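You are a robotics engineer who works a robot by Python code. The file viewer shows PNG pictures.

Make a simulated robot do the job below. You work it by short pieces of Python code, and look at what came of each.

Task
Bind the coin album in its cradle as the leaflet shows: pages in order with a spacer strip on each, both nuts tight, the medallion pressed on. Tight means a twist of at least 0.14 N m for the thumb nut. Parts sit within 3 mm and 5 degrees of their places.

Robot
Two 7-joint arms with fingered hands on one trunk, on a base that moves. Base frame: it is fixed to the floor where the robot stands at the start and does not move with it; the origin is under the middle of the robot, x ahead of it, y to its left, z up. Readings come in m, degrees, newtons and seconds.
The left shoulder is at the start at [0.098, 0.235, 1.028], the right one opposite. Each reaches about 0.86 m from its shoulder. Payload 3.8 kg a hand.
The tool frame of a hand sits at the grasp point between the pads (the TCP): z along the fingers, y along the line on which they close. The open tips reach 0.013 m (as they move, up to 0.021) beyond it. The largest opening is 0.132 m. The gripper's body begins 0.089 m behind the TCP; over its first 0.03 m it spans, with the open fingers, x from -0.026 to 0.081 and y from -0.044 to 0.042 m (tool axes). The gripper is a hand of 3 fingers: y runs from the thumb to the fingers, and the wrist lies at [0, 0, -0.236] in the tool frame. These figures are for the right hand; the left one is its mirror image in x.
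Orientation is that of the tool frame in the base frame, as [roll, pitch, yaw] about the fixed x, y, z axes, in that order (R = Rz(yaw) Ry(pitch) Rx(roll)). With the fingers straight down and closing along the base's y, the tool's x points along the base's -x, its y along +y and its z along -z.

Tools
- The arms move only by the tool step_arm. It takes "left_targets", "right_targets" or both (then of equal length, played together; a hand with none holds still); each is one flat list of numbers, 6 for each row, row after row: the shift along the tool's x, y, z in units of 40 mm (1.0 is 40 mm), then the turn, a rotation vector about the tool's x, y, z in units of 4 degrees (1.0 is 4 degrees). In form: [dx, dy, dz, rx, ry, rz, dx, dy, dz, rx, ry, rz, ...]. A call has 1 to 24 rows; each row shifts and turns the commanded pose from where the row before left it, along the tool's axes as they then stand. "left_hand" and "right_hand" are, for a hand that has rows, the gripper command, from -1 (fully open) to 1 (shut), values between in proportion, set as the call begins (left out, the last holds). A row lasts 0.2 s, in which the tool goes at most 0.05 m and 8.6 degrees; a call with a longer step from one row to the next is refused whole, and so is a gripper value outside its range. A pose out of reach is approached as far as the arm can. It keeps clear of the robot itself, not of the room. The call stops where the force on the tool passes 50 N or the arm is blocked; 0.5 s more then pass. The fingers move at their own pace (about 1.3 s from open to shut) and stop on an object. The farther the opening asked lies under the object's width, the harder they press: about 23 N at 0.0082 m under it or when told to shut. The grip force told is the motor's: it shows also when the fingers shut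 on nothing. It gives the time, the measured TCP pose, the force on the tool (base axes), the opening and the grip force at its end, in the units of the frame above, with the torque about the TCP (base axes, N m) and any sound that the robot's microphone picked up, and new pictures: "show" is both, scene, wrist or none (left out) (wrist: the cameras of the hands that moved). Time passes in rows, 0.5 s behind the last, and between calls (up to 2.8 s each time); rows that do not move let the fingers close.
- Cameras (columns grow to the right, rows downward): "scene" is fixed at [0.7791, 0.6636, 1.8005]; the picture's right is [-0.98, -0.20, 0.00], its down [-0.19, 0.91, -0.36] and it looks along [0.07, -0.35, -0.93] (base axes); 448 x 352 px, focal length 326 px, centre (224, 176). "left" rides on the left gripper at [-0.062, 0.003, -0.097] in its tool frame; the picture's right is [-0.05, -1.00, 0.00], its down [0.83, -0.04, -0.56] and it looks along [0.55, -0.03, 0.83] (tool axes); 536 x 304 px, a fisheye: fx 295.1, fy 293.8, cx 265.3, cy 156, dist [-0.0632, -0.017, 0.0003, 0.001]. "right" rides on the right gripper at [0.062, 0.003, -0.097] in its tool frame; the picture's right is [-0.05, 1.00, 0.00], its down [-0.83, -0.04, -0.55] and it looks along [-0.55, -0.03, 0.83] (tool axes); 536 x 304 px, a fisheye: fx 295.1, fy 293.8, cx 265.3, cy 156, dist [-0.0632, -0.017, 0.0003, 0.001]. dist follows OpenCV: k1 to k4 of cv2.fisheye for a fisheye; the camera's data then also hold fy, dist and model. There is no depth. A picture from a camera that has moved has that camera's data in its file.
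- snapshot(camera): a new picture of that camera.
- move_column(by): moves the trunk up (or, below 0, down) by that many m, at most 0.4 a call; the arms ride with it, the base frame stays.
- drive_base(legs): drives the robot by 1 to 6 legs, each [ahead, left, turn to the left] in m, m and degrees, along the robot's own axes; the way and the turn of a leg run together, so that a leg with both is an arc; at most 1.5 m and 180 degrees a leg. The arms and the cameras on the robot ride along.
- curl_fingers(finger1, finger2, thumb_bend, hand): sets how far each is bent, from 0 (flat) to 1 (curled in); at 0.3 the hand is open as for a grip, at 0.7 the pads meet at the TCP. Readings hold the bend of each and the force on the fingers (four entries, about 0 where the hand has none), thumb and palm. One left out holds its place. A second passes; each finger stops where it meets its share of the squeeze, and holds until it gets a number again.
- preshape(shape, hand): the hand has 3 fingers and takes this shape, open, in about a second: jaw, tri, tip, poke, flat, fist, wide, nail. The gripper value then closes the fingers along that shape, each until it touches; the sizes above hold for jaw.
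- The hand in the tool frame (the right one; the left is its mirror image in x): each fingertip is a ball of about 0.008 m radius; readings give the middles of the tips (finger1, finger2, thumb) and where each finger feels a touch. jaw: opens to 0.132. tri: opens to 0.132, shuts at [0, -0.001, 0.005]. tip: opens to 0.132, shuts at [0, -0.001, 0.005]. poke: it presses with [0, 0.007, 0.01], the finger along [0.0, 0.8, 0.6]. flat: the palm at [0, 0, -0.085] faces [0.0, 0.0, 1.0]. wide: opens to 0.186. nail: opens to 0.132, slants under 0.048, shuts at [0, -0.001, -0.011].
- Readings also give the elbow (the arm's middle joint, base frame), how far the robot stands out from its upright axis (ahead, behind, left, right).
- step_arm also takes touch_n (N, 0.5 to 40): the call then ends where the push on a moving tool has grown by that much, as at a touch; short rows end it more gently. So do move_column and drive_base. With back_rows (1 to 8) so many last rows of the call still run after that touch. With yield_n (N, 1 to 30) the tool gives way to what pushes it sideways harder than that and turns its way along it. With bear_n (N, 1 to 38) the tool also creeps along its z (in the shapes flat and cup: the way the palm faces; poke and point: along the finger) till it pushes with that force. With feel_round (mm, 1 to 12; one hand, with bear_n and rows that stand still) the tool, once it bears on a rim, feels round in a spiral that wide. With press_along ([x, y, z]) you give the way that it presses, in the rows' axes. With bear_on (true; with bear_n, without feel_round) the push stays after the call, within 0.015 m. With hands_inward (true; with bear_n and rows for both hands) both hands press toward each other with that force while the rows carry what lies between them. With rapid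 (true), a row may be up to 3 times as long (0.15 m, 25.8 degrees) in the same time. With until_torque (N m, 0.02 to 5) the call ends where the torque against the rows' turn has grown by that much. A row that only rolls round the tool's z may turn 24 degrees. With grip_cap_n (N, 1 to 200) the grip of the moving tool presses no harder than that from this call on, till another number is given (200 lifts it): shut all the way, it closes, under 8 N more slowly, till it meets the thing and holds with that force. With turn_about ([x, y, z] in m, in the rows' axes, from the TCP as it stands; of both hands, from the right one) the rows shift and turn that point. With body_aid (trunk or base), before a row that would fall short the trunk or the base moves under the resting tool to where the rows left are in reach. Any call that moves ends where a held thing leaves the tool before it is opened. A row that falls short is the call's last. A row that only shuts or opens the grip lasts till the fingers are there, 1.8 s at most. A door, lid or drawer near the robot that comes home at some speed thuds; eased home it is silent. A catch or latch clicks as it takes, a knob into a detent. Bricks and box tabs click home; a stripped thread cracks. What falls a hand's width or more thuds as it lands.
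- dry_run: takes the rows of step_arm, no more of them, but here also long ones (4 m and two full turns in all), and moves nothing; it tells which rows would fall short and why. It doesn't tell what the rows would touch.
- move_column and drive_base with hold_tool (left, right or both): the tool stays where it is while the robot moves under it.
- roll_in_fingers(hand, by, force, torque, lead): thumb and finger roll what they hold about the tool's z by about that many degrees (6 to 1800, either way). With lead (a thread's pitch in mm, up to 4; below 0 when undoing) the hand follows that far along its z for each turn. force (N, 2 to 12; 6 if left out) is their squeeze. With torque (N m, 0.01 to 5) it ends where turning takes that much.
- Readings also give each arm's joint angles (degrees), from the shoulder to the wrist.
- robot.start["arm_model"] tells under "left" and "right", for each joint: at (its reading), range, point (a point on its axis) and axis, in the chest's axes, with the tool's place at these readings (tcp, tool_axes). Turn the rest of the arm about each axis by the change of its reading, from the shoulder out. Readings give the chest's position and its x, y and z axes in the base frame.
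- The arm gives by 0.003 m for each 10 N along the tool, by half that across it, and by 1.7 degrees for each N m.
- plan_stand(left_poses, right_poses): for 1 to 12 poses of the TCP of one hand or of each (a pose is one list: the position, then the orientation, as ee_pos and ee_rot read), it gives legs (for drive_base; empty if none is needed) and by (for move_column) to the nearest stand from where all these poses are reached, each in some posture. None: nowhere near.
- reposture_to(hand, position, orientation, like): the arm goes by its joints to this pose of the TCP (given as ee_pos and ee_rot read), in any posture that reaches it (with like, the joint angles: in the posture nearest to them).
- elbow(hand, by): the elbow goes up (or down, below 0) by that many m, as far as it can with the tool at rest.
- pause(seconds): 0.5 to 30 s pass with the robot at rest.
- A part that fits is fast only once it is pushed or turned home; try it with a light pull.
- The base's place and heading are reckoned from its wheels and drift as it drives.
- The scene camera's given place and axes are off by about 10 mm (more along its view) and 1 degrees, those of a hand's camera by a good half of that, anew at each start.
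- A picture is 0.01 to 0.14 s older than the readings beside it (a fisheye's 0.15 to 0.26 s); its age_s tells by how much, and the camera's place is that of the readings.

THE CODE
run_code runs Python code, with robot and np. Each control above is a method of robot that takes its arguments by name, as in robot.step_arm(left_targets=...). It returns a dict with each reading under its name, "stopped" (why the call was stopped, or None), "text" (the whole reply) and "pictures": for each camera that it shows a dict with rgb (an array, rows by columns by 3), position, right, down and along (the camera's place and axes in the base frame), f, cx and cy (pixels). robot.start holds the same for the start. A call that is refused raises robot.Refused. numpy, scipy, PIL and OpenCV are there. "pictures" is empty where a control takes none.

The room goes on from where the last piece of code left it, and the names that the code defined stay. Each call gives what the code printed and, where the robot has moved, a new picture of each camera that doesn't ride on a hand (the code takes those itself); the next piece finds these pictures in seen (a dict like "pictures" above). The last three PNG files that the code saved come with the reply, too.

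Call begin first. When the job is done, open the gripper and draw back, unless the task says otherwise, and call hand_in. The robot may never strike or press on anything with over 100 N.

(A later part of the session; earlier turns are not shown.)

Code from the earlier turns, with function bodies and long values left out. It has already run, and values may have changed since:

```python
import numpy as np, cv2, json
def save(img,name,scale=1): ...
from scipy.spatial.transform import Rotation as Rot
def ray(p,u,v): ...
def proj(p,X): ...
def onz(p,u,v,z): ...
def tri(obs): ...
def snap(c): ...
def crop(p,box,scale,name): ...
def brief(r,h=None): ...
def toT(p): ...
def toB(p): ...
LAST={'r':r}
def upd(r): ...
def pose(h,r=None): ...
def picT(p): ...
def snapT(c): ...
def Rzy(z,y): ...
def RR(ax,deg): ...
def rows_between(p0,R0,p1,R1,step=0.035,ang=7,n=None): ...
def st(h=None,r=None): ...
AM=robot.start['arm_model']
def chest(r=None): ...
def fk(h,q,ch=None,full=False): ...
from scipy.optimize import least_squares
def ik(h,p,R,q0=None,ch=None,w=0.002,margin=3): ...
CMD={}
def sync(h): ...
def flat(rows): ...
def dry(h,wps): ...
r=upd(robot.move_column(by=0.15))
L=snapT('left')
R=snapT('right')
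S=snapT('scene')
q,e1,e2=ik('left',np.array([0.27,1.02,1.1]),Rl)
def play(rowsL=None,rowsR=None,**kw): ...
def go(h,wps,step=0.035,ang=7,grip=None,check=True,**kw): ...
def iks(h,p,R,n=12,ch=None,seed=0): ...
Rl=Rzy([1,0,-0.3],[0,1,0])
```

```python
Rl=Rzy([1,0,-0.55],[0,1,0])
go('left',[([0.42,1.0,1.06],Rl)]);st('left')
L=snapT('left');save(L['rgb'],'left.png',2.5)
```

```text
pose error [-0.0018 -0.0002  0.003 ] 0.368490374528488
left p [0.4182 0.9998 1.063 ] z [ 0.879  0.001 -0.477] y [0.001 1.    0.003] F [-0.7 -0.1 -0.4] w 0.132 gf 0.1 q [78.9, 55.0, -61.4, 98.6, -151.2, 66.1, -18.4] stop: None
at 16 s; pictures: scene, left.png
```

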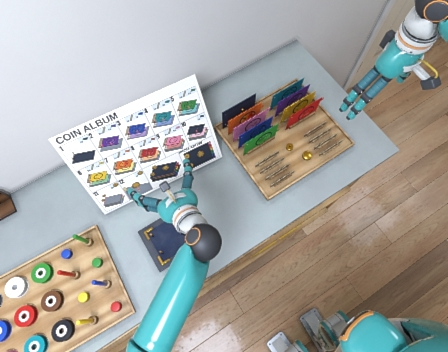

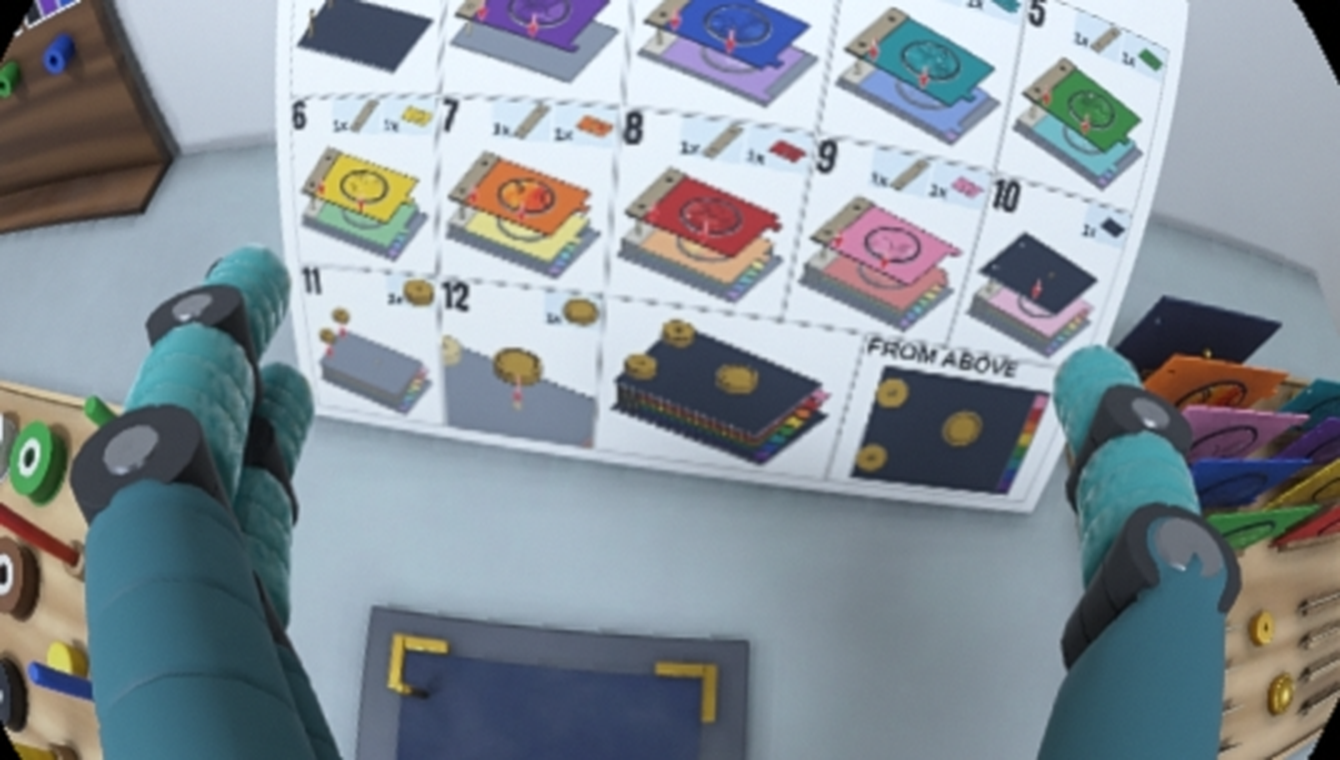

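```python
La=L
crop(La,(110,90,450,210),4,'a.png')
go('left',[([0.47,1.0,1.13],Rzy([1,0,-0.4],[0,1,0]))]);st('left')
L=snapT('left');save(L['rgb'],'left.png',2.5)
```

```text
pose error [-0.0024  0.0016  0.0049] 0.28384104707095015
left p [0.4676 1.0016 1.1349] z [ 0.93  -0.003 -0.368] y [ 0.003  1.    -0.001] F [ 0.1  0.  -0.4] w 0.132 gf 0.1 q [85.0, 52.7, -60.9, 88.1, -151.7, 60.3, -22.2] stop: None
at 17 s; pictures: scene, a.png, left.png
```

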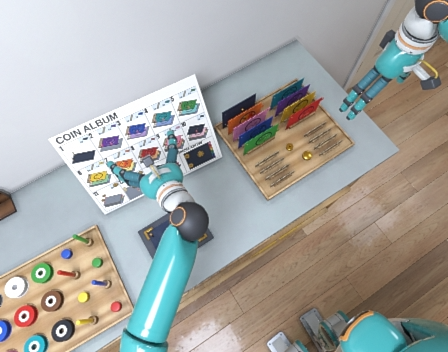

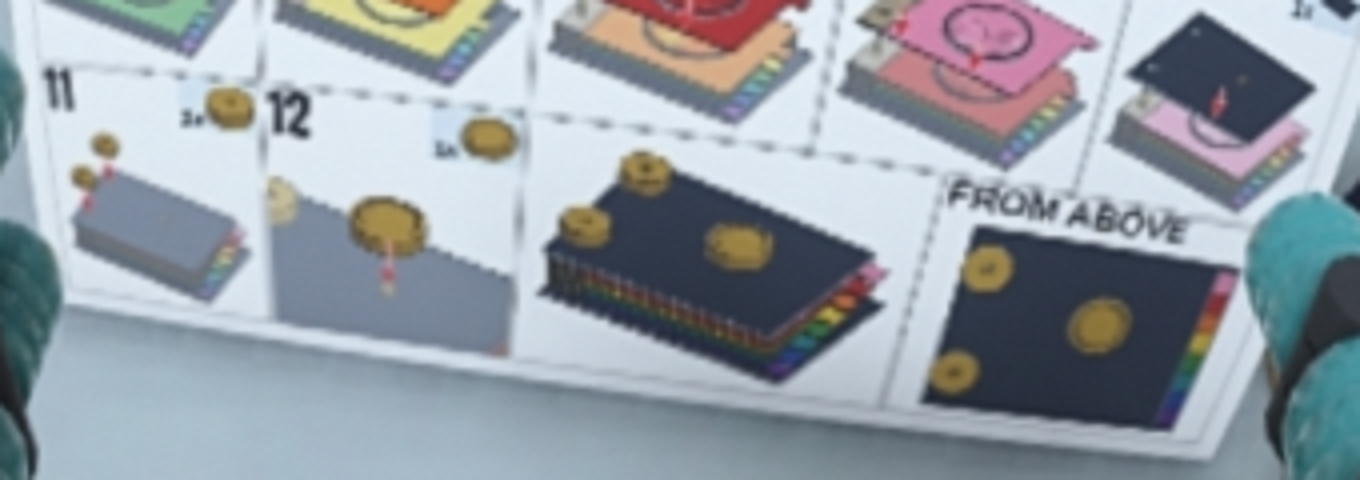

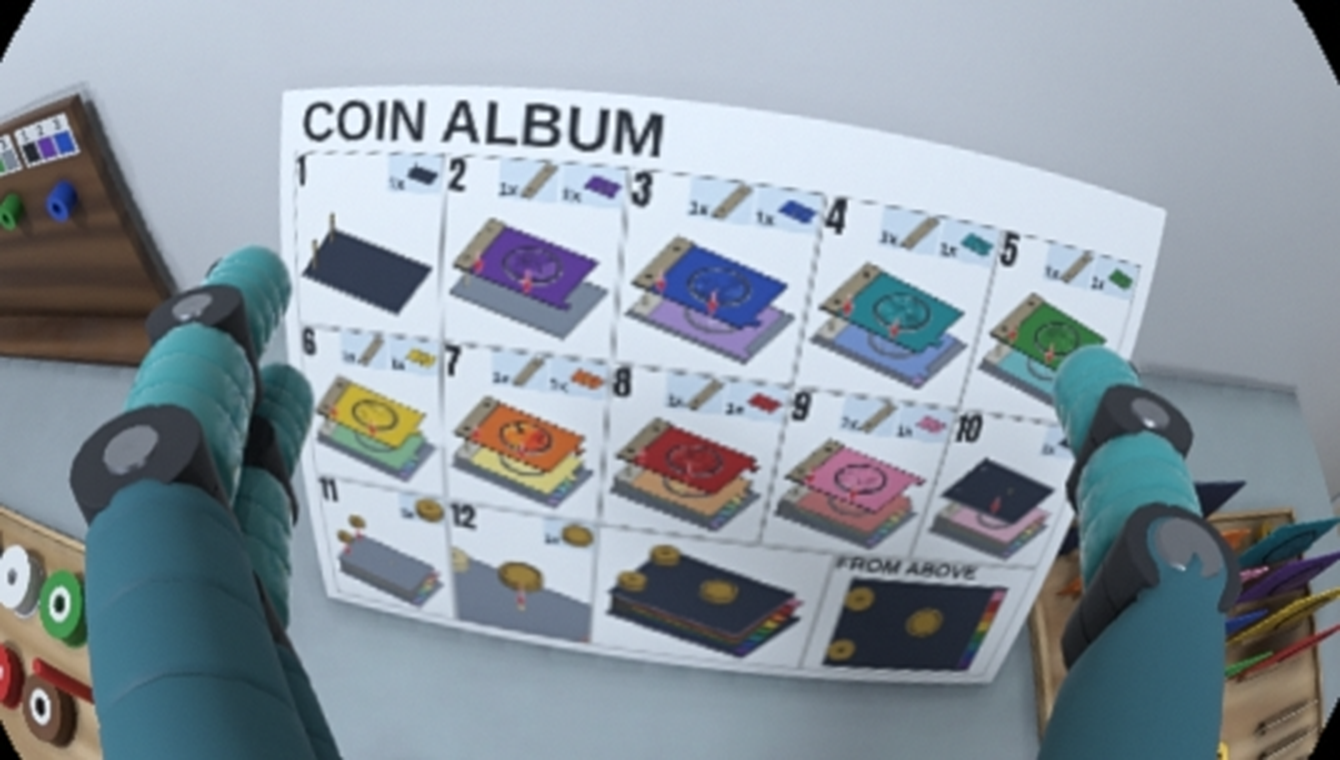

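```python
import time
def chest_at(X,Y,z,yaw=0):
    t=(z-1.025)/(1.179-1.025);pit=30.9+(9.4-30.9)*t;dx=0.05+(-0.012-0.05)*t
    Rz=RR([0,0,1],yaw)
    return np.array([X,Y,z])+Rz@np.array([dx,0,0]),Rz@RR([0,1,0],pit)
def best(h,p,R,ch,n=6):
    o=iks(h,p,R,n=n,ch=ch)
    return o[:1]
DN=[0,0,-1]
t0=time.time()
for z in (1.1,1.17):
    ch=chest_at(-0.07,0.83,z);print('trunk',z)
    for nm,h,p,R in [('coverA','right',[0.58,0.63,0.99],Rzy(DN,[1,0,0])),('coverB','right',[0.58,0.63,0.99],Rzy(DN,[-1,0,0])),
                     ('tealA','right',[0.55,0.44,0.99],Rzy(DN,[1,0,0])),('stripA','right',[0.30,0.45,0.83],Rzy(DN,[1,0,0])),('stripB','right',[0.30,0.66,0.83],Rzy(DN,[-1,0,0])),
                     ('placeA','left',[0.35,1.06,0.83],Rzy(DN,[1,0,0])),('placeB','left',[0.35,1.06,0.83],Rzy(DN,[-1,0,0]))]:
        print(nm,best(h,p,R,ch))
print(time.time()-t0)
```

```text
trunk 1.1
coverA [(np.float64(23.629614181953613), array([124.,  44., -98.,  45., 115., -91.,  25.]), array([0.3 , 0.53, 1.21]))]
coverB [(np.float64(26.100053558625945), array([ 126.,   43., -106.,   44.,  -59.,   89.,   23.]), array([0.3 , 0.54, 1.22]))]
tealA [(np.float64(4.861736132472075), array([ 113.,   17.,   81.,   50.,  -74., -110.,  -41.]), array([0.32, 0.6 , 1.13]))]
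stripA [(np.float64(21.48715386243194), array([  29.,   85.,   -8.,  123.,  -96.,   92., -139.]), array([0.06, 0.28, 1.06]))]
stripB [(np.float64(14.226853654434109), array([ 74.,  63., -52., 130., -99.,  98.,  80.]), array([0.22, 0.37, 1.03]))]
placeA [(np.float64(23.075943384002954), array([ 117.,   76., -108.,  121.,   95.,  -64.,   65.]), array([0.21, 1.29, 1.2 ]))]
placeB [(np.float64(22.905353597571505), array([101.,  77., -87., 121., -89.,  74.,  66.]), array([0.21, 1.31, 1.15]))]
trunk 1.17
coverA [(np.float64(10.251311804882164), array([  97.,    8.,   54.,   26.,  -39., -105.,   -5.]), array([0.29, 0.64, 1.17]))]
coverB [(np.float64(24.19419149844923), array([ 111.,   29., -122.,   26.,  -43.,   83.,   12.]), array([0.28, 0.59, 1.24]))]
tealA [(np.float64(14.409136289890796), array([  98.,   18.,   86.,   38.,  -72., -101.,  -33.]), array([0.29, 0.58, 1.18]))]
stripA [(np.float64(26.102517380522414), array([  28.,   74.,  -24.,  114., -107.,   89., -142.]), array([0.05, 0.29, 1.08]))]
stripB [(np.float64(24.008081469277187), array([ 105.,   58., -115.,  120.,  -95.,   53.,   82.]), array([0.24, 0.43, 1.25]))]
placeA [(np.float64(16.3905411681271), array([ 114.,   58., -131.,  110.,   99.,  -42.,   62.]), array([0.23, 1.22, 1.28]))]
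placeB [(np.float64(26.9026366393348), array([ 107.,   62., -120.,  110.,  -86.,   49.,   63.]), array([0.22, 1.25, 1.26]))]
10.397932291030884
at 17 s; pictures: none, as the robot has not moved
```

```python
go('left',[([0.33,1.03,1.10],Rzy([1,0,-1],[0,1,0])),([0.2,1.05,1.05],Rzy(DN,[0,1,0]))]);st('left')
r=upd(robot.drive_base(legs=[[0.18,0,1.4]]));sync('left');sync('right');st();print(r['robot x, y, heading'],toT(r['robot x, y, heading'][:2]+[0]),r['stopped'])
L=snapT('left');R=snapT('right')
save(L['rgb'],'left.png',2);save(R['rgb'],'right.png',2)
```

```text
pose error [-0.003   0.0015  0.0028] 0.1
left p [0.197  1.0515 1.0528] z [ 0.002  0.    -1.   ] y [0. 1. 0.] F [ 0.2  0.4 -0.7] w 0.132 gf 0.0 q [86.7, 65.8, -56.6, 100.7, -82.8, 101.8, -33.5] stop: None
left p [0.3665 1.0585 1.0525] z [ 0.005  0.002 -1.   ] y [-0.021  1.     0.002] F [-0.6 -0.1  0.2] w 0.132 gf 0.1 q [86.8, 65.8, -56.6, 100.7, -82.8, 101.8, -33.6] stop: None
right p [0.4389 0.5412 1.219 ] z [ 0.005  0.002 -1.   ] y [0.005 1.    0.002] F [-0.1  0.6  0.3] w 0.132 gf 0.0 q [114.1, 59.5, -72.0, 59.2, -77.1, 113.5, 118.0] stop: None
[0.5216, 0.65, -45.8] [-0.098   0.8276  0.    ] None
at 22 s; pictures: scene, left.png, right.png
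```

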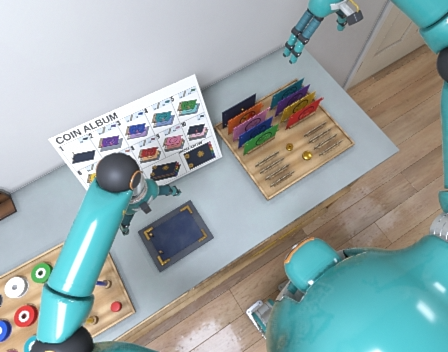

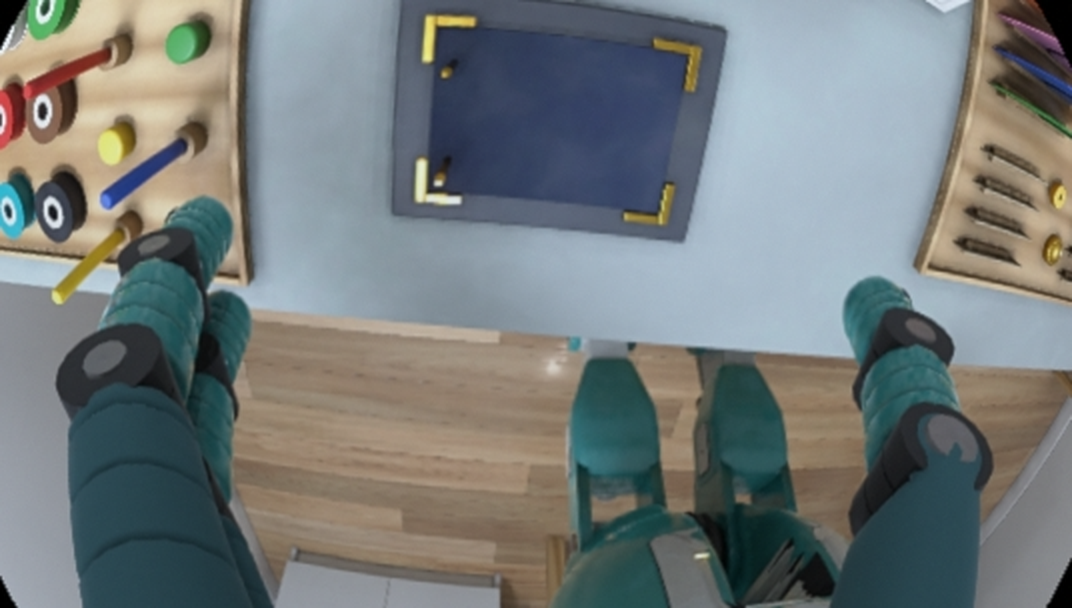

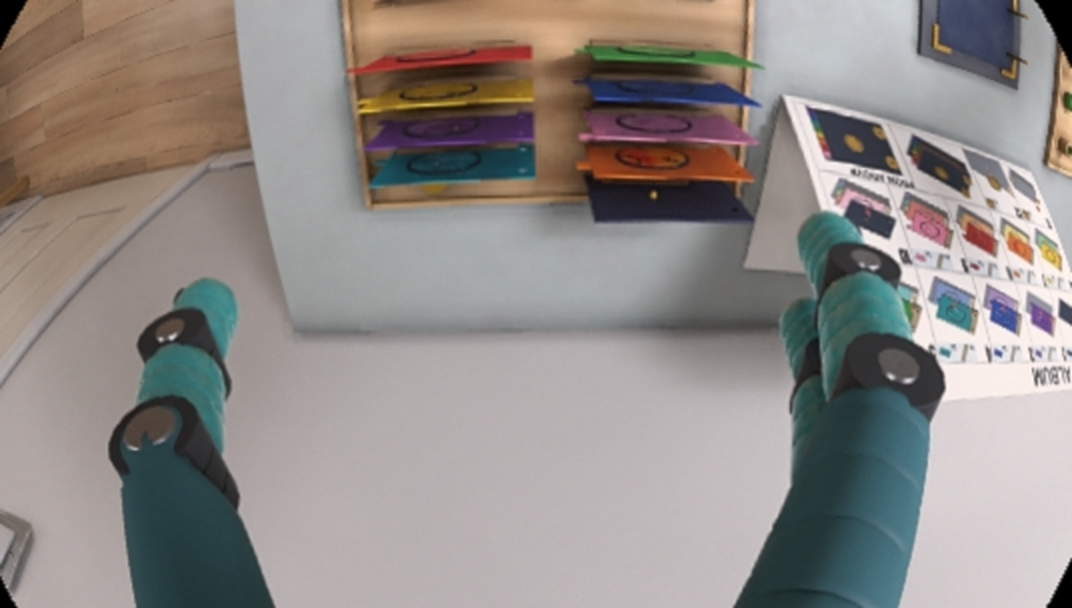

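```python
RB=Rzy(DN,[-1,0,0]); RA=Rzy(DN,[1,0,0])
go('right',[([0.40,0.53,1.08],RB)]);st('right')
go('left',[([0.35,1.06,0.93],RA)]);st('left')
L=snapT('left');R=snapT('right')
save(L['rgb'],'left.png',2.5);save(R['rgb'],'right.png',2.5)
```

```text
right p [0.4003 0.5303 1.0803] z [-0.005 -0.002 -1.   ] y [-1.     0.     0.005] F [ 0.2  0.8 -0.3] w 0.132 gf 0.0 q [100.4, 72.6, -75.4, 88.8, -75.5, 95.9, 38.6] stop: None
left p [0.3493 1.0606 0.9297] z [-0.003 -0.003 -1.   ] y [ 1.    -0.    -0.003] F [-0.5  0.8 -0.4] w 0.132 gf 0.0 q [73.2, 64.9, -59.6, 107.2, -93.5, 91.0, -122.6] stop: None
at 28 s; pictures: scene, left.png, right.png
```

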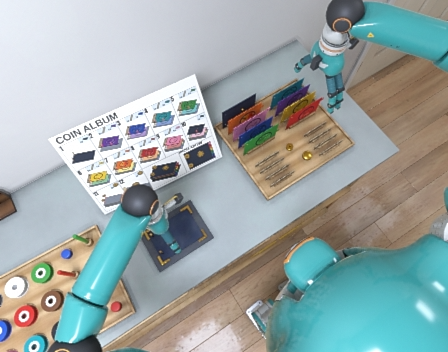

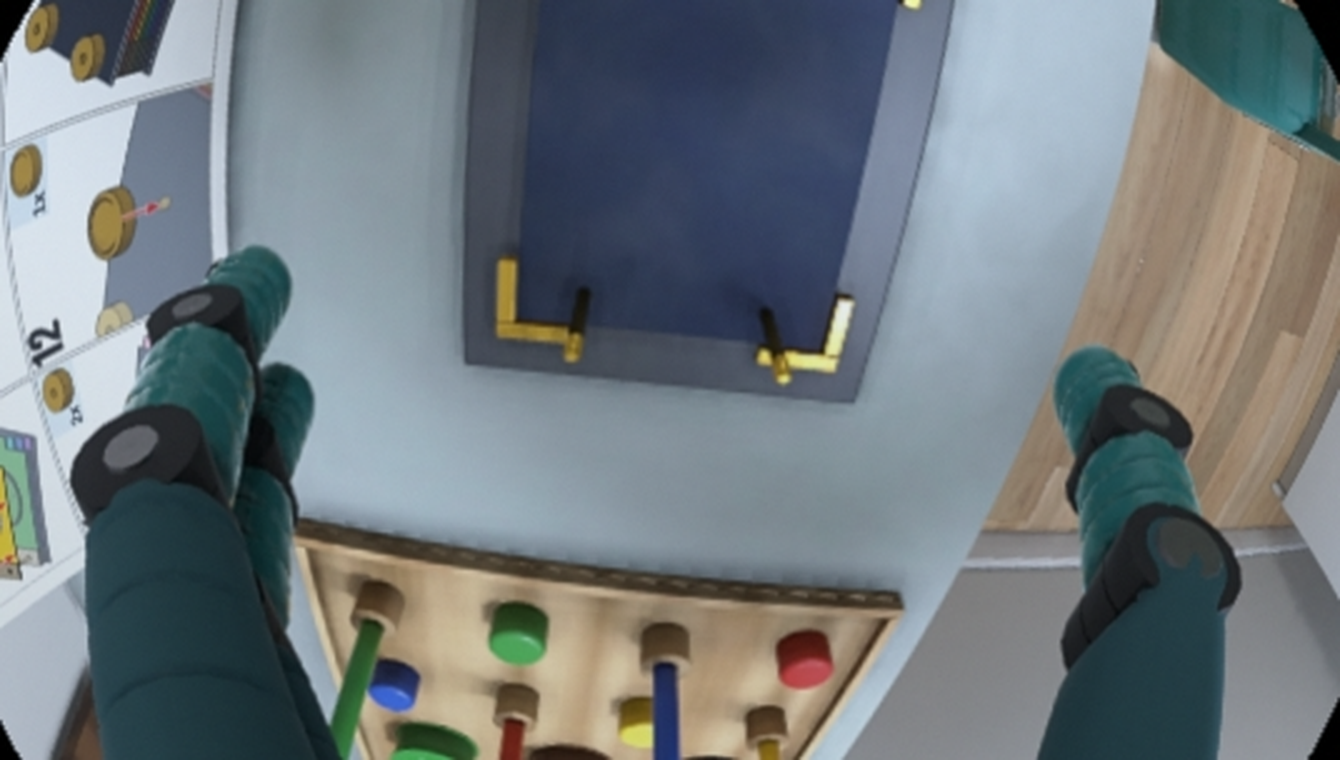

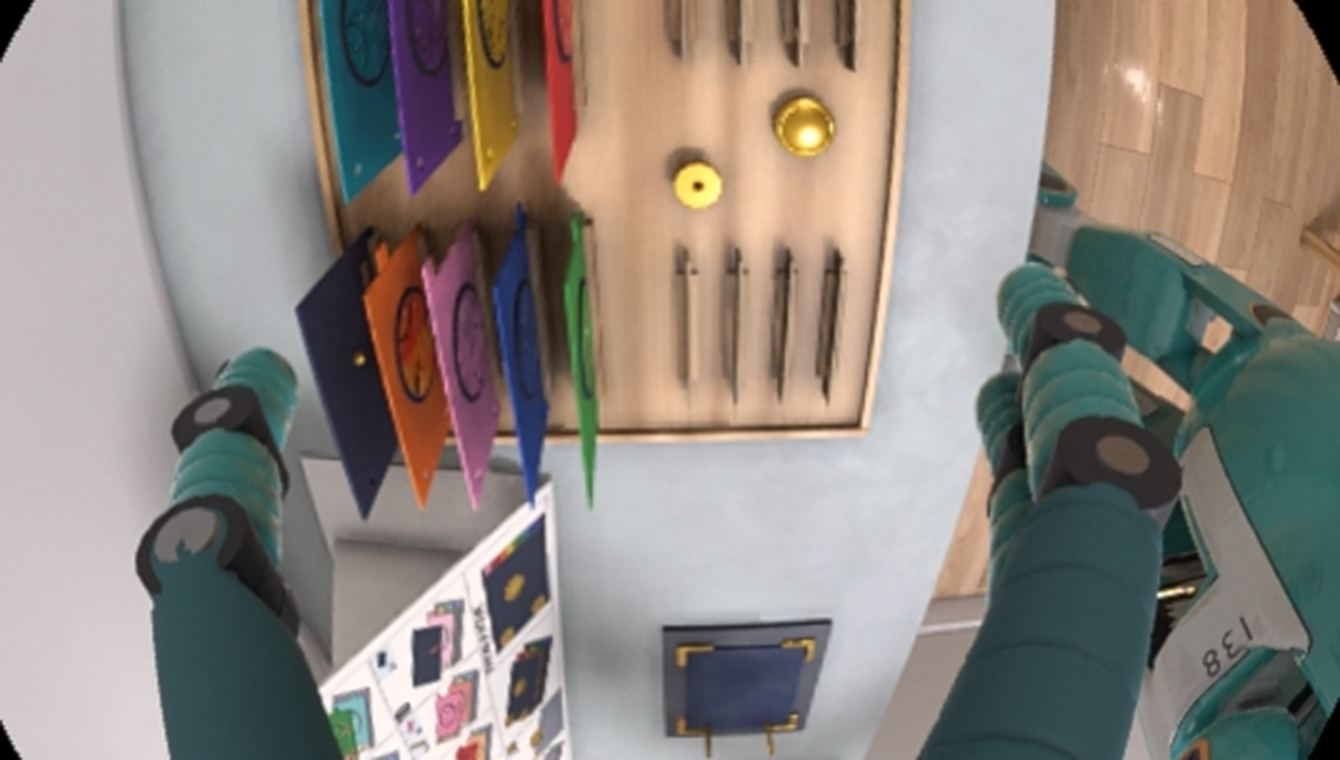

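```python
VR=[R];VL=[L]
posesR=[([0.47,0.45,1.03],RB),([0.47,0.40,1.02],RR([1,0,0],-15)@RB),([0.36,0.42,1.0],RR([0,0,1],30)@RB),([0.30,0.47,0.98],RR([0,0,1],-25)@RB),
        ([0.33,0.55,0.97],RB),([0.36,0.60,1.0],RR([0,1,0],-20)@RB),([0.45,0.60,1.03],RR([1,0,0],-20)@RB),([0.42,0.52,1.04],RR([0,0,1],60)@RB),([0.33,0.46,0.97],RR([1,0,0],-20)@RB)]
for p,Rm in posesR:
    r=go('right',[(p,Rm)])
    if r is None or r['stopped']: continue
    upd(robot.pause(seconds=0.5));VR.append(snapT('right'))
posesL=[([0.35,1.03,0.90],RA),([0.33,1.0,0.95],RR([0,0,1],30)@RA),([0.35,1.05,0.95],RR([0,0,1],60)@RA),([0.33,1.08,0.92],RR([0,0,1],-20)@RA),
        ([0.35,1.0,0.90],RR([1,0,0],20)@RA),([0.35,1.07,0.92],RR([1,0,0],-20)@RA),([0.34,1.05,0.92],RR([0,1,0],-20)@RA),([0.35,1.08,0.89],RA),([0.36,0.98,0.98],RA)]
for p,Rm in posesL:
    r=go('left',[(p,Rm)])
    if r is None or r['stopped']: continue
    upd(robot.pause(seconds=0.5));VL.append(snapT('left'))
def sheet(V,name,cols=3):
    ims=[v['rgb'] for v in V]
    while len(ims)%cols: ims.append(np.zeros_like(ims[0]))
    save(np.vstack([np.hstack(ims[i:i+cols]) for i in range(0,len(ims),cols)]),name)
sheet(VR,'a.png');sheet(VL,'b.png');st();print(chest())
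```

```text
pose error [-0.0029  0.0011 -0.0025] 0.4000000000000077
pose error [ 0.0029 -0.0013  0.0014] 0.41231051330800994
pose error [ 0.0016 -0.0011  0.0037] 0.2236067750451345
pose error [ 0.0015 -0.0001  0.003 ] 0.2761404452688799
left p [0.3607 0.98   0.982 ] z [ 0.002  0.002 -1.   ] y [ 1.    -0.005  0.002] F [ 0.3  0.3 -0.2] w 0.132 gf 0.0 q [85.5, 55.1, -63.2, 102.8, -88.9, 95.0, -114.4] stop: None
right p [0.3293 0.4593 0.9706] z [ 0.001 -0.342 -0.94 ] y [-1.     0.001 -0.002] F [ 0.6 -0.6  0.4] w 0.132 gf 0.1 q [90.9, 79.6, -83.4, 111.5, -95.4, 93.4, 51.1] stop: None
(array([-0.1062,  0.8305,  1.1777]), array([[ 0.988 ,  0.0049,  0.1544],
       [-0.0049,  1.    , -0.0008],
       [-0.1544,  0.    ,  0.988 ]]))
at 64 s; pictures: scene, a.png, b.png
```

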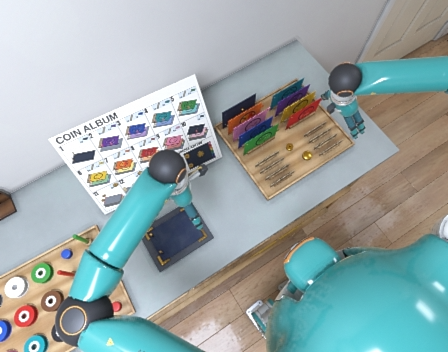

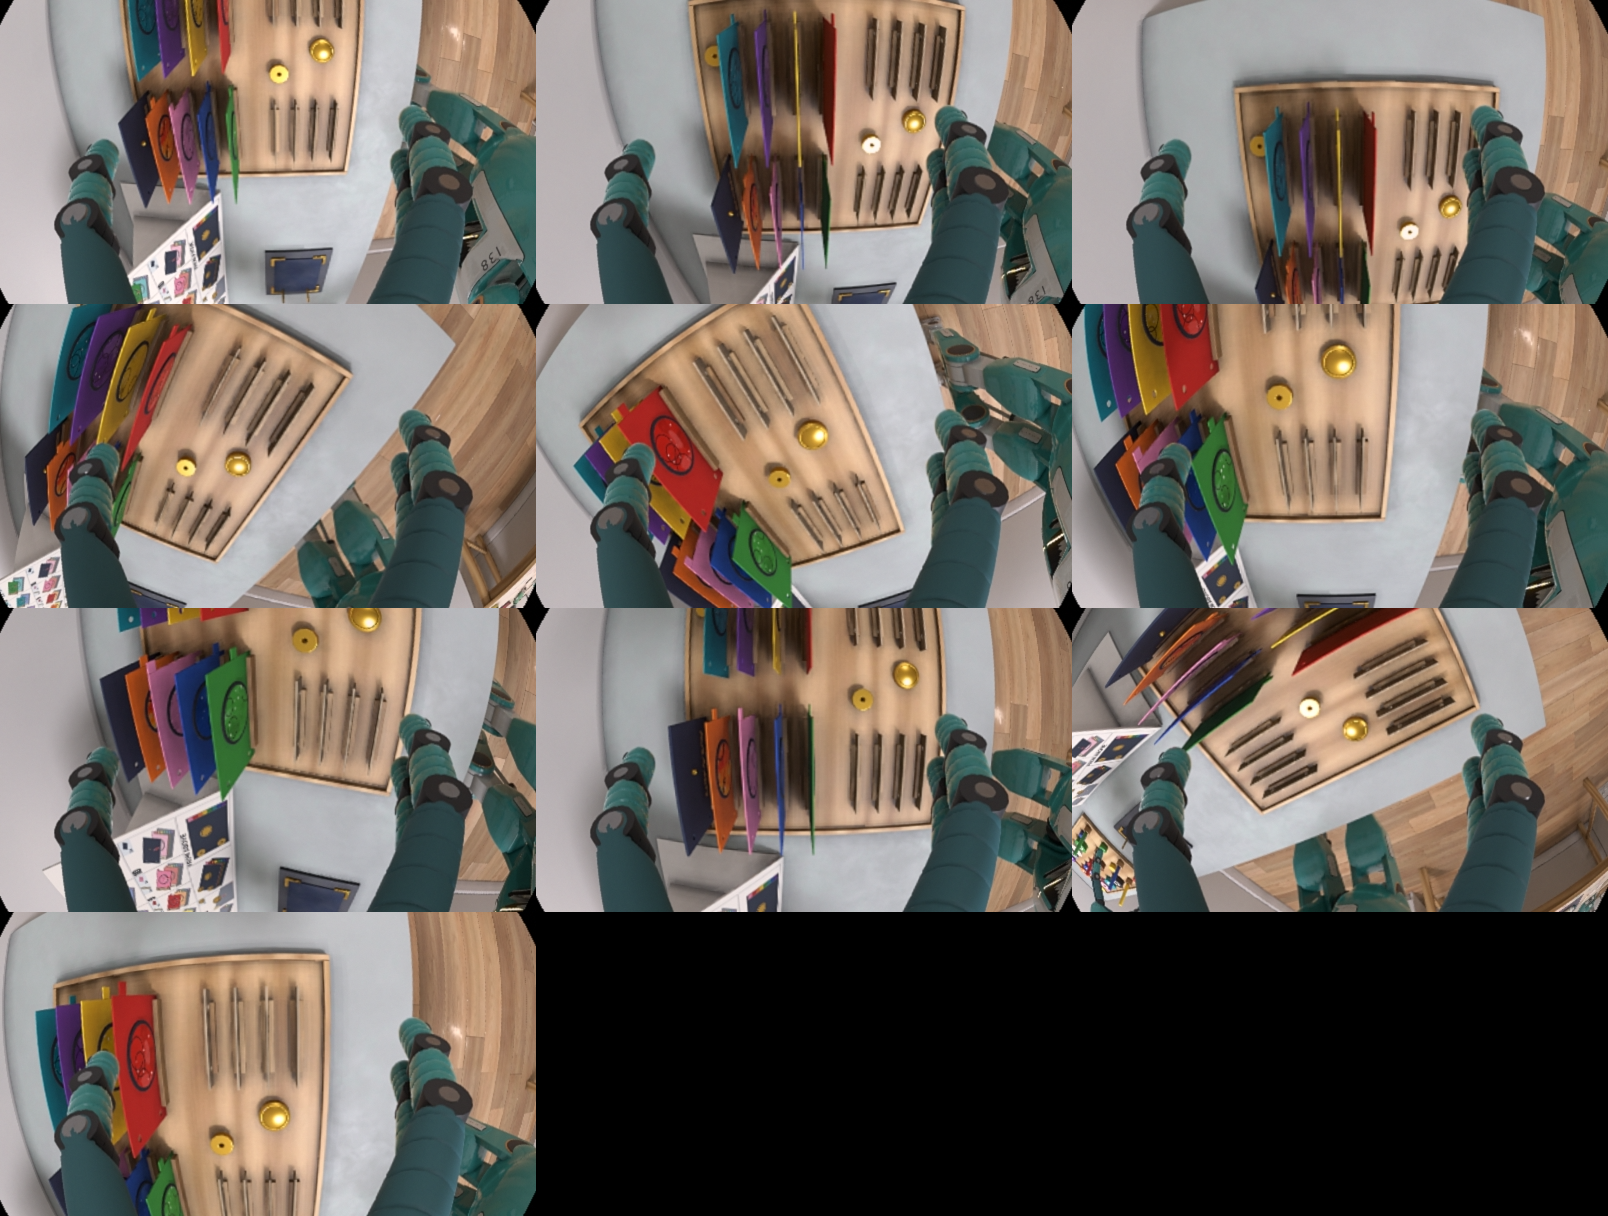

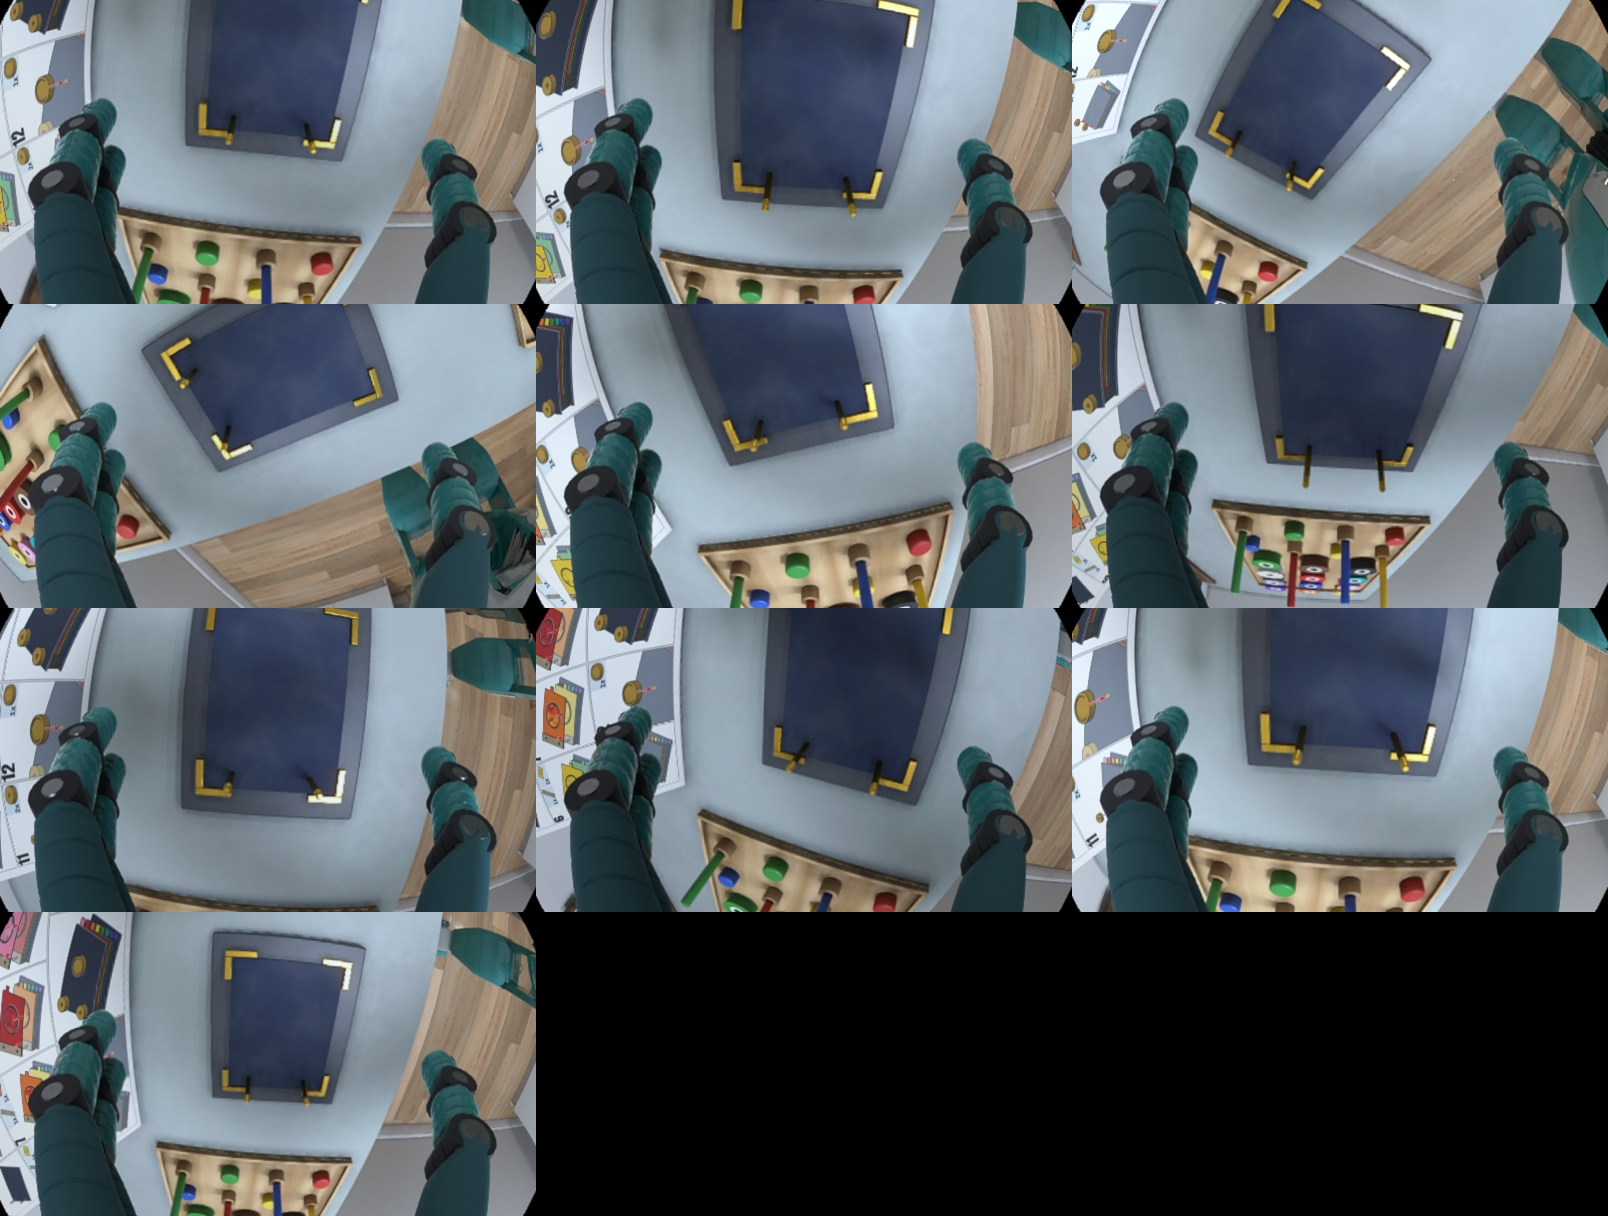

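```python
def rays_cam(p,uv):
    uv=np.atleast_2d(np.asarray(uv,float))
    xd=(uv[:,0]-p['cx'])/p['f']; yd=(uv[:,1]-p['cy'])/p['fy']
    td=np.hypot(xd,yd);k=p['dist'];t=td.copy()
    for _ in range(12):
        f=t*(1+k[0]*t**2+k[1]*t**4+k[2]*t**6+k[3]*t**8)-td
        df=1+3*k[0]*t**2+5*k[1]*t**4+7*k[2]*t**6+9*k[3]*t**8
        t=t-f/df
    s=np.sin(t)/np.maximum(td,1e-9)
    return np.stack([xd*s,yd*s,np.cos(t)],-1)
def camR(p):
    M=np.column_stack([p['right'],p['down'],p['along']]);U,_,Vt=np.linalg.svd(M);return U@Vt
def corr(p,x):
    q=dict(p);M=camR(p);q['position']=p['position']+M@x[:3];M=M@Rot.from_rotvec(x[3:6]).as_matrix()
    q['right'],q['down'],q['along']=M.T;return q
def fingermask(V):
    A=np.stack([v['rgb'].astype(float) for v in V])
    m=np.ones(A.shape[1:3],np.uint8)
    if V[0]['hand']=='left':
        cv2.fillPoly(m,[np.array([[20,304],[20,170],[80,90],[125,90],[132,160],[125,250],[145,304]]),np.array([[405,304],[415,130],[460,130],[505,220],[500,304]])],0)
    else:
        cv2.fillPoly(m,[np.array([[45,304],[48,210],[80,130],[126,130],[125,240],[142,304]]),np.array([[360,304],[385,150],[395,98],[435,98],[480,185],[470,304]])],0)
    return m
def ortho(p,x0,x1,y0,y1,z,res):
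    xs=np.arange(x1,x0,-res);ys=np.arange(y1,y0,-res)
    G=np.stack(list(np.meshgrid(xs,ys,indexing='ij'))+[np.full((len(xs),len(ys)),z)],-1)
    uv=proj(p,G).astype(np.float32)
    return cv2.remap(p['rgb'],uv[...,0],uv[...,1],cv2.INTER_CUBIC),uv,G
def matches(V,box,z):
    m=fingermask(V);sift=cv2.SIFT_create(contrastThreshold=0.015);F=[]
    for v in V:
        im,uv,G=ortho(v,*box,z,0.0007)
        mk=cv2.remap(m,uv[...,0],uv[...,1],cv2.INTER_NEAREST);mk=cv2.erode(mk,np.ones((9,9),np.uint8))
        kp,de=sift.detectAndCompute(cv2.cvtColor(im,cv2.COLOR_RGB2GRAY),mk*255)
        sel=[i for i,k in enumerate(kp) if k.size<16];kp=[kp[i] for i in sel];de=de[sel]
        xy=np.array([k.pt for k in kp],np.float32)-0.25
        pu=cv2.remap(uv,xy[:,:1],xy[:,1:],cv2.INTER_LINEAR)[:,0]
        F.append((xy,pu,de))
    M=[]
    for i in range(len(V)):
        for j in range(i+1,len(V)):
            for a,b in cv2.BFMatcher().knnMatch(F[i][2],F[j][2],k=2):
                if a.distance<0.75*b.distance and np.linalg.norm(F[i][0][a.queryIdx]-F[j][0][a.trainIdx])<25:
                    M.append((i,j,*F[i][1][a.queryIdx],*F[j][1][a.trainIdx]))
    return np.unique(np.array(M),axis=0)
def calib(V,M):
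    I=M[:,0].astype(int);J=M[:,1].astype(int);a=rays_cam(V[0],M[:,2:4]);b=rays_cam(V[0],M[:,4:6])
    def res(x,prior=True):
        C=[corr(v,x) for v in V];Rs=np.array([camR(c) for c in C]);Ps=np.array([c['position'] for c in C])
        da=np.einsum('nij,nj->ni',Rs[I],a);db=np.einsum('nij,nj->ni',Rs[J],b);t=Ps[J]-Ps[I]
        na=np.cross(t,da);nb=np.cross(t,db)
        e=(na*db).sum(1)/np.sqrt((na**2).sum(1)+(nb**2).sum(1))*295
        return np.r_[e,x[:3]/0.005*.5,x[3:]/0.01*.5] if prior else e
    s=least_squares(res,np.zeros(6),loss='cauchy',f_scale=0.5,x_scale=0.01)
    cov=np.linalg.inv(s.jac.T@s.jac)*0.25
    print(len(M),'median before',np.median(abs(res(np.zeros(6),False))),'after',np.median(abs(res(s.x,False))),'x',s.x[:3]*1000,np.degrees(s.x[3:]),'sd',np.sqrt(np.diag(cov))*1000)
    return s.x
MR=matches(VR,(0.17,0.68,0.3,1.15),0.812);xR=calib(VR,MR)
ML=matches(VL,(0.17,0.6,0.85,1.4),0.812);xL=calib(VL,ML)
```

```text
583 median before 1.4630339125870158 after 0.4725446977281582 x [ 7.5391 -2.7344 -6.112 ] [-0.0327  0.1489 -0.014 ] sd [0.6843 0.5994 0.4396 1.5034 1.5866 0.6687]
1052 median before 1.295443398961101 after 0.7790247759824798 x [-7.4273  0.7792  5.2501] [ 1.0036  0.6886 -0.242 ] sd [0.382  0.3635 0.3419 1.1839 1.2953 1.248 ]
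at 64 s; pictures: none, as the robot has not moved
```

```python
def calib2(V,M,x0,sp=0.0005,sr=0.0015):
    I=M[:,0].astype(int);J=M[:,1].astype(int);a=rays_cam(V[0],M[:,2:4]);b=rays_cam(V[0],M[:,4:6]);n=len(V)
    def epi(X):
        C=[corr(v,X[:6]+X[6+6*i:12+6*i]) for i,v in enumerate(V)];Rs=np.array([camR(c) for c in C]);Ps=np.array([c['position'] for c in C])
        da=np.einsum('nij,nj->ni',Rs[I],a);db=np.einsum('nij,nj->ni',Rs[J],b);t=Ps[J]-Ps[I]
        na=np.cross(t,da);nb=np.cross(t,db)
        return (na*db).sum(1)/np.sqrt((na**2).sum(1)+(nb**2).sum(1))*295
    def res(X):
        e=epi(X)/0.35;e=np.sign(e)*np.sqrt(np.log1p(e**2))*0.7
        D=X[6:].reshape(n,6)
        return np.r_[e,X[:3]/0.005,X[3:6]/0.01,(D[:,:3]/sp).ravel(),(D[:,3:]/sr).ravel()]
    s=least_squares(res,np.r_[x0,np.zeros(6*n)],x_scale=0.001,max_nfev=40)
    X=s.x;cov=np.linalg.inv(s.jac.T@s.jac)
    print('median',np.median(abs(epi(X))),'x',X[:3]*1000,np.degrees(X[3:6]),'sd',np.sqrt(np.diag(cov))[:6]*1000)
    D=X[6:].reshape(n,6);print(np.c_[D[:,:3]*1000,np.degrees(D[:,3:])].round(2))
    return X
XR=calib2(VR,MR,xR);XL=calib2(VL,ML,xL)
for v in VL[:4]:
    p,Rm=v['tcp'];print(Rm.T@(v['position']-p),Rm.T@v['along'],Rm.T@v['right'])
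```

```text
median 0.30080599449082673 x [ 4.9914 -0.9571 -6.7029] [ 0.1445  0.4988 -0.2221] sd [0.9168 1.033  1.2243 2.359  2.4745 2.3671]
[[ 0.05  0.11  0.13 -0.05 -0.01  0.03]
 [-0.06 -0.07 -0.74 -0.02  0.03 -0.01]
 [-0.07 -0.13  0.13  0.   -0.03 -0.02]
 [-0.29 -0.   -0.02 -0.03 -0.07  0.03]
 [ 0.32  0.35  0.08 -0.04  0.04 -0.02]
 [-0.1   0.06  0.84  0.02  0.01 -0.01]
 [ 0.46 -0.07 -0.45  0.07  0.07  0.02]
 [ 0.19 -0.25  0.11  0.05  0.04 -0.  ]
 [ 0.08  0.1  -0.06 -0.02  0.01 -0.02]
 [-0.53 -0.11 -0.09  0.01 -0.07  0.  ]]
median 0.4092267787055194 x [-6.4062 -0.4061  5.6878] [ 0.7386  0.5499 -0.437 ] sd [0.6239 0.8751 1.2132 2.2412 2.4584 3.1606]
[[ 0.61  1.18 -1.19 -0.16  0.08 -0.36]
 [-0.42  0.27  0.24 -0.01 -0.07 -0.03]
 [-0.16 -0.63  0.37  0.01 -0.03  0.15]
 [-0.13  0.25  0.07 -0.03 -0.02  0.02]
 [-0.    0.52  0.02  0.01  0.02  0.  ]
 [-0.19 -0.52  0.48  0.04 -0.01 -0.  ]
 [-0.15 -0.6   0.87  0.04  0.04  0.07]
 [-0.01 -0.06 -0.28 -0.02 -0.04 -0.01]
 [ 0.   -0.08 -0.43  0.09 -0.01  0.06]
 [ 0.39 -0.34 -0.09  0.06  0.05  0.11]]
[-0.0635  0.0035 -0.0983] [ 0.5557 -0.0293  0.8309] [-0.0512 -0.9987 -0.0009]
[-0.0628  0.0017 -0.0979] [ 0.5525 -0.0265  0.833 ] [-0.0512 -0.9987  0.0024]
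[-0.0641  0.0035 -0.0993] [ 0.554  -0.0313  0.832 ] [-0.0542 -0.9986 -0.0014]
[-0.0631  0.0022 -0.0974] [ 0.5535 -0.0272  0.8324] [-0.0524 -0.9987  0.0023]
at 64 s; pictures: none, as the robot has not moved
```

```python
for i in range(4):
    r=upd(robot.pause(seconds=0.5));v=snapT('left');p,Rm=pose('left')
    print(r['clock'],p,r['left_ee_rot'],v['position'],v['along'],r['chest position'])
go('left',[([0.35,1.05,0.92],RA)])
ims=[]
for i in range(6):
    r=LAST['r'];v=snapT('left');p,Rm=pose('left');ims.append(v)
    g=cv2.cvtColor(v['rgb'],cv2.COLOR_RGB2GRAY).astype(np.float32)[20:230,140:400]
    if i==0: g0=g
    print(r['clock'],p,r['left_ee_rot'],v['position'],v['along'],r['chest position'],np.round(cv2.phaseCorrelate(g0,g)[0],2))
    upd(robot.pause(seconds=0.5))
```

```text
64.5 [0.3606 0.9801 0.9818] [179.9, -0.1, 44.2] [0.3641 0.9178 1.0801] [-0.025   0.5561 -0.8307] [0.5179, 0.6579, 1.1777]
65.0 [0.3606 0.9801 0.9818] [179.9, -0.1, 44.2] [0.3642 0.9179 1.0802] [-0.0251  0.5562 -0.8306] [0.5179, 0.6579, 1.1777]
65.5 [0.3606 0.9801 0.9819] [179.9, -0.1, 44.2] [0.3642 0.9179 1.0802] [-0.0249  0.5562 -0.8306] [0.5179, 0.6579, 1.1777]
66.0 [0.3606 0.9801 0.9819] [179.9, -0.1, 44.2] [0.3642 0.9179 1.0802] [-0.0249  0.5562 -0.8307] [0.5179, 0.6579, 1.1777]
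67.2 [0.3496 1.05   0.9224] [179.9, -0.1, 44.1] [0.3524 0.9861 1.0203] [-0.0248  0.555  -0.8314] [0.5171, 0.6577, 1.1788] [-0.  0.]
67.7 [0.3496 1.0503 0.9223] [179.9, -0.1, 44.2] [0.3525 0.9863 1.0201] [-0.0255  0.5554 -0.8311] [0.5172, 0.6579, 1.1788] [-0.11  0.13]
68.2 [0.3496 1.0504 0.9223] [179.9, -0.1, 44.2] [0.3525 0.9864 1.0201] [-0.0256  0.5554 -0.8311] [0.5172, 0.6579, 1.1788] [-0.16  0.1 ]
68.7 [0.3496 1.0504 0.9223] [179.9, -0.1, 44.2] [0.3525 0.9864 1.0202] [-0.0256  0.5554 -0.8311] [0.5172, 0.6579, 1.1788] [-0.16  0.11]
69.2 [0.3496 1.0503 0.9223] [179.9, -0.1, 44.2] [0.3525 0.9864 1.0202] [-0.0256  0.5554 -0.8311] [0.5172, 0.6579, 1.1788] [-0.16  0.13]
69.7 [0.3496 1.0504 0.9223] [179.9, -0.1, 44.2] [0.3525 0.9864 1.0201] [-0.0256  0.5554 -0.8311] [0.5172, 0.6579, 1.1788] [-0.18  0.13]
at 70 s; pictures: scene
```

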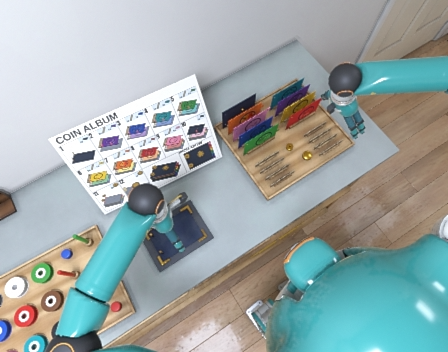

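```python
MOUNT={}
for h,V in(('left',VL),('right',VR)):
    ps=np.array([v['tcp'][1].T@(v['position']-v['tcp'][0]) for v in V]);Rs=Rot.from_matrix([v['tcp'][1].T@camR(v) for v in V])
    MOUNT[h]=(ps.mean(0),Rs.mean().as_matrix());print(h,ps.mean(0),ps.std(0)*1000,np.degrees((Rs*Rs.mean().inv()).as_rotvec().std(0)))
def blend(v,w):
    p,Rm=v['tcp'];mp,mR=MOUNT[v['hand']];q=dict(v)
    q['position']=(1-w)*v['position']+w*(p+Rm@mp);A=camR(v);Bm=Rm@mR
    M=A@Rot.from_rotvec(w*Rot.from_matrix(A.T@Bm).as_rotvec()).as_matrix();q['right'],q['down'],q['along']=M.T;return q
for w in(0,0.5,1):
    print(w);calib([blend(v,w) for v in VR],MR);calib([blend(v,w) for v in VL],ML[ML[:,0]>0])
```

```text
left [-0.0624  0.0033 -0.0981] [0.9225 0.762  0.6384] [0.0943 0.0674 0.0819]
right [ 0.0623  0.0035 -0.0981] [0.7037 1.096  1.3062] [0.0948 0.0712 0.0774]
0
583 median before 1.4630339125870562 after 0.47254467984931897 x [ 7.5391 -2.7344 -6.112 ] [-0.0327  0.1489 -0.014 ] sd [0.6843 0.5994 0.4396 1.5034 1.5866 0.6687]
783 median before 1.0335929627446543 after 0.5605648120276404 x [-7.6094  0.9078  5.2508] [ 1.009   0.6817 -0.192 ] sd [0.3972 0.369  0.3473 1.2088 1.3415 1.2757]
0.5
583 median before 1.1437150954027806 after 0.39063338582961826 x [ 6.4622 -1.5302 -6.1467] [ 0.0614  0.3125 -0.4032] sd [0.6271 0.511  0.3226 1.4517 1.485  0.6386]
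783 median before 0.9335483854287786 after 0.487424975435552 x [-5.8131  0.5921  5.89  ] [ 0.8629  0.4163 -0.2279] sd [0.3901 0.3593 0.3287 1.2047 1.3515 1.263 ]
1
583 median before 1.3827154999195945 after 0.5829126866412574 x [ 7.417  -1.6473 -5.2128] [ 0.0167  0.2364 -0.8815] sd [0.7203 0.617  0.3773 1.7343 1.6686 0.7947]
783 median before 0.9227613488216526 after 0.5663756547346565 x [-4.5317  0.0648  6.056 ] [ 0.674   0.2649 -0.2292] sd [0.3807 0.3693 0.3974 1.2176 1.33   1.2882]
at 70 s; pictures: none, as the robot has not moved
```

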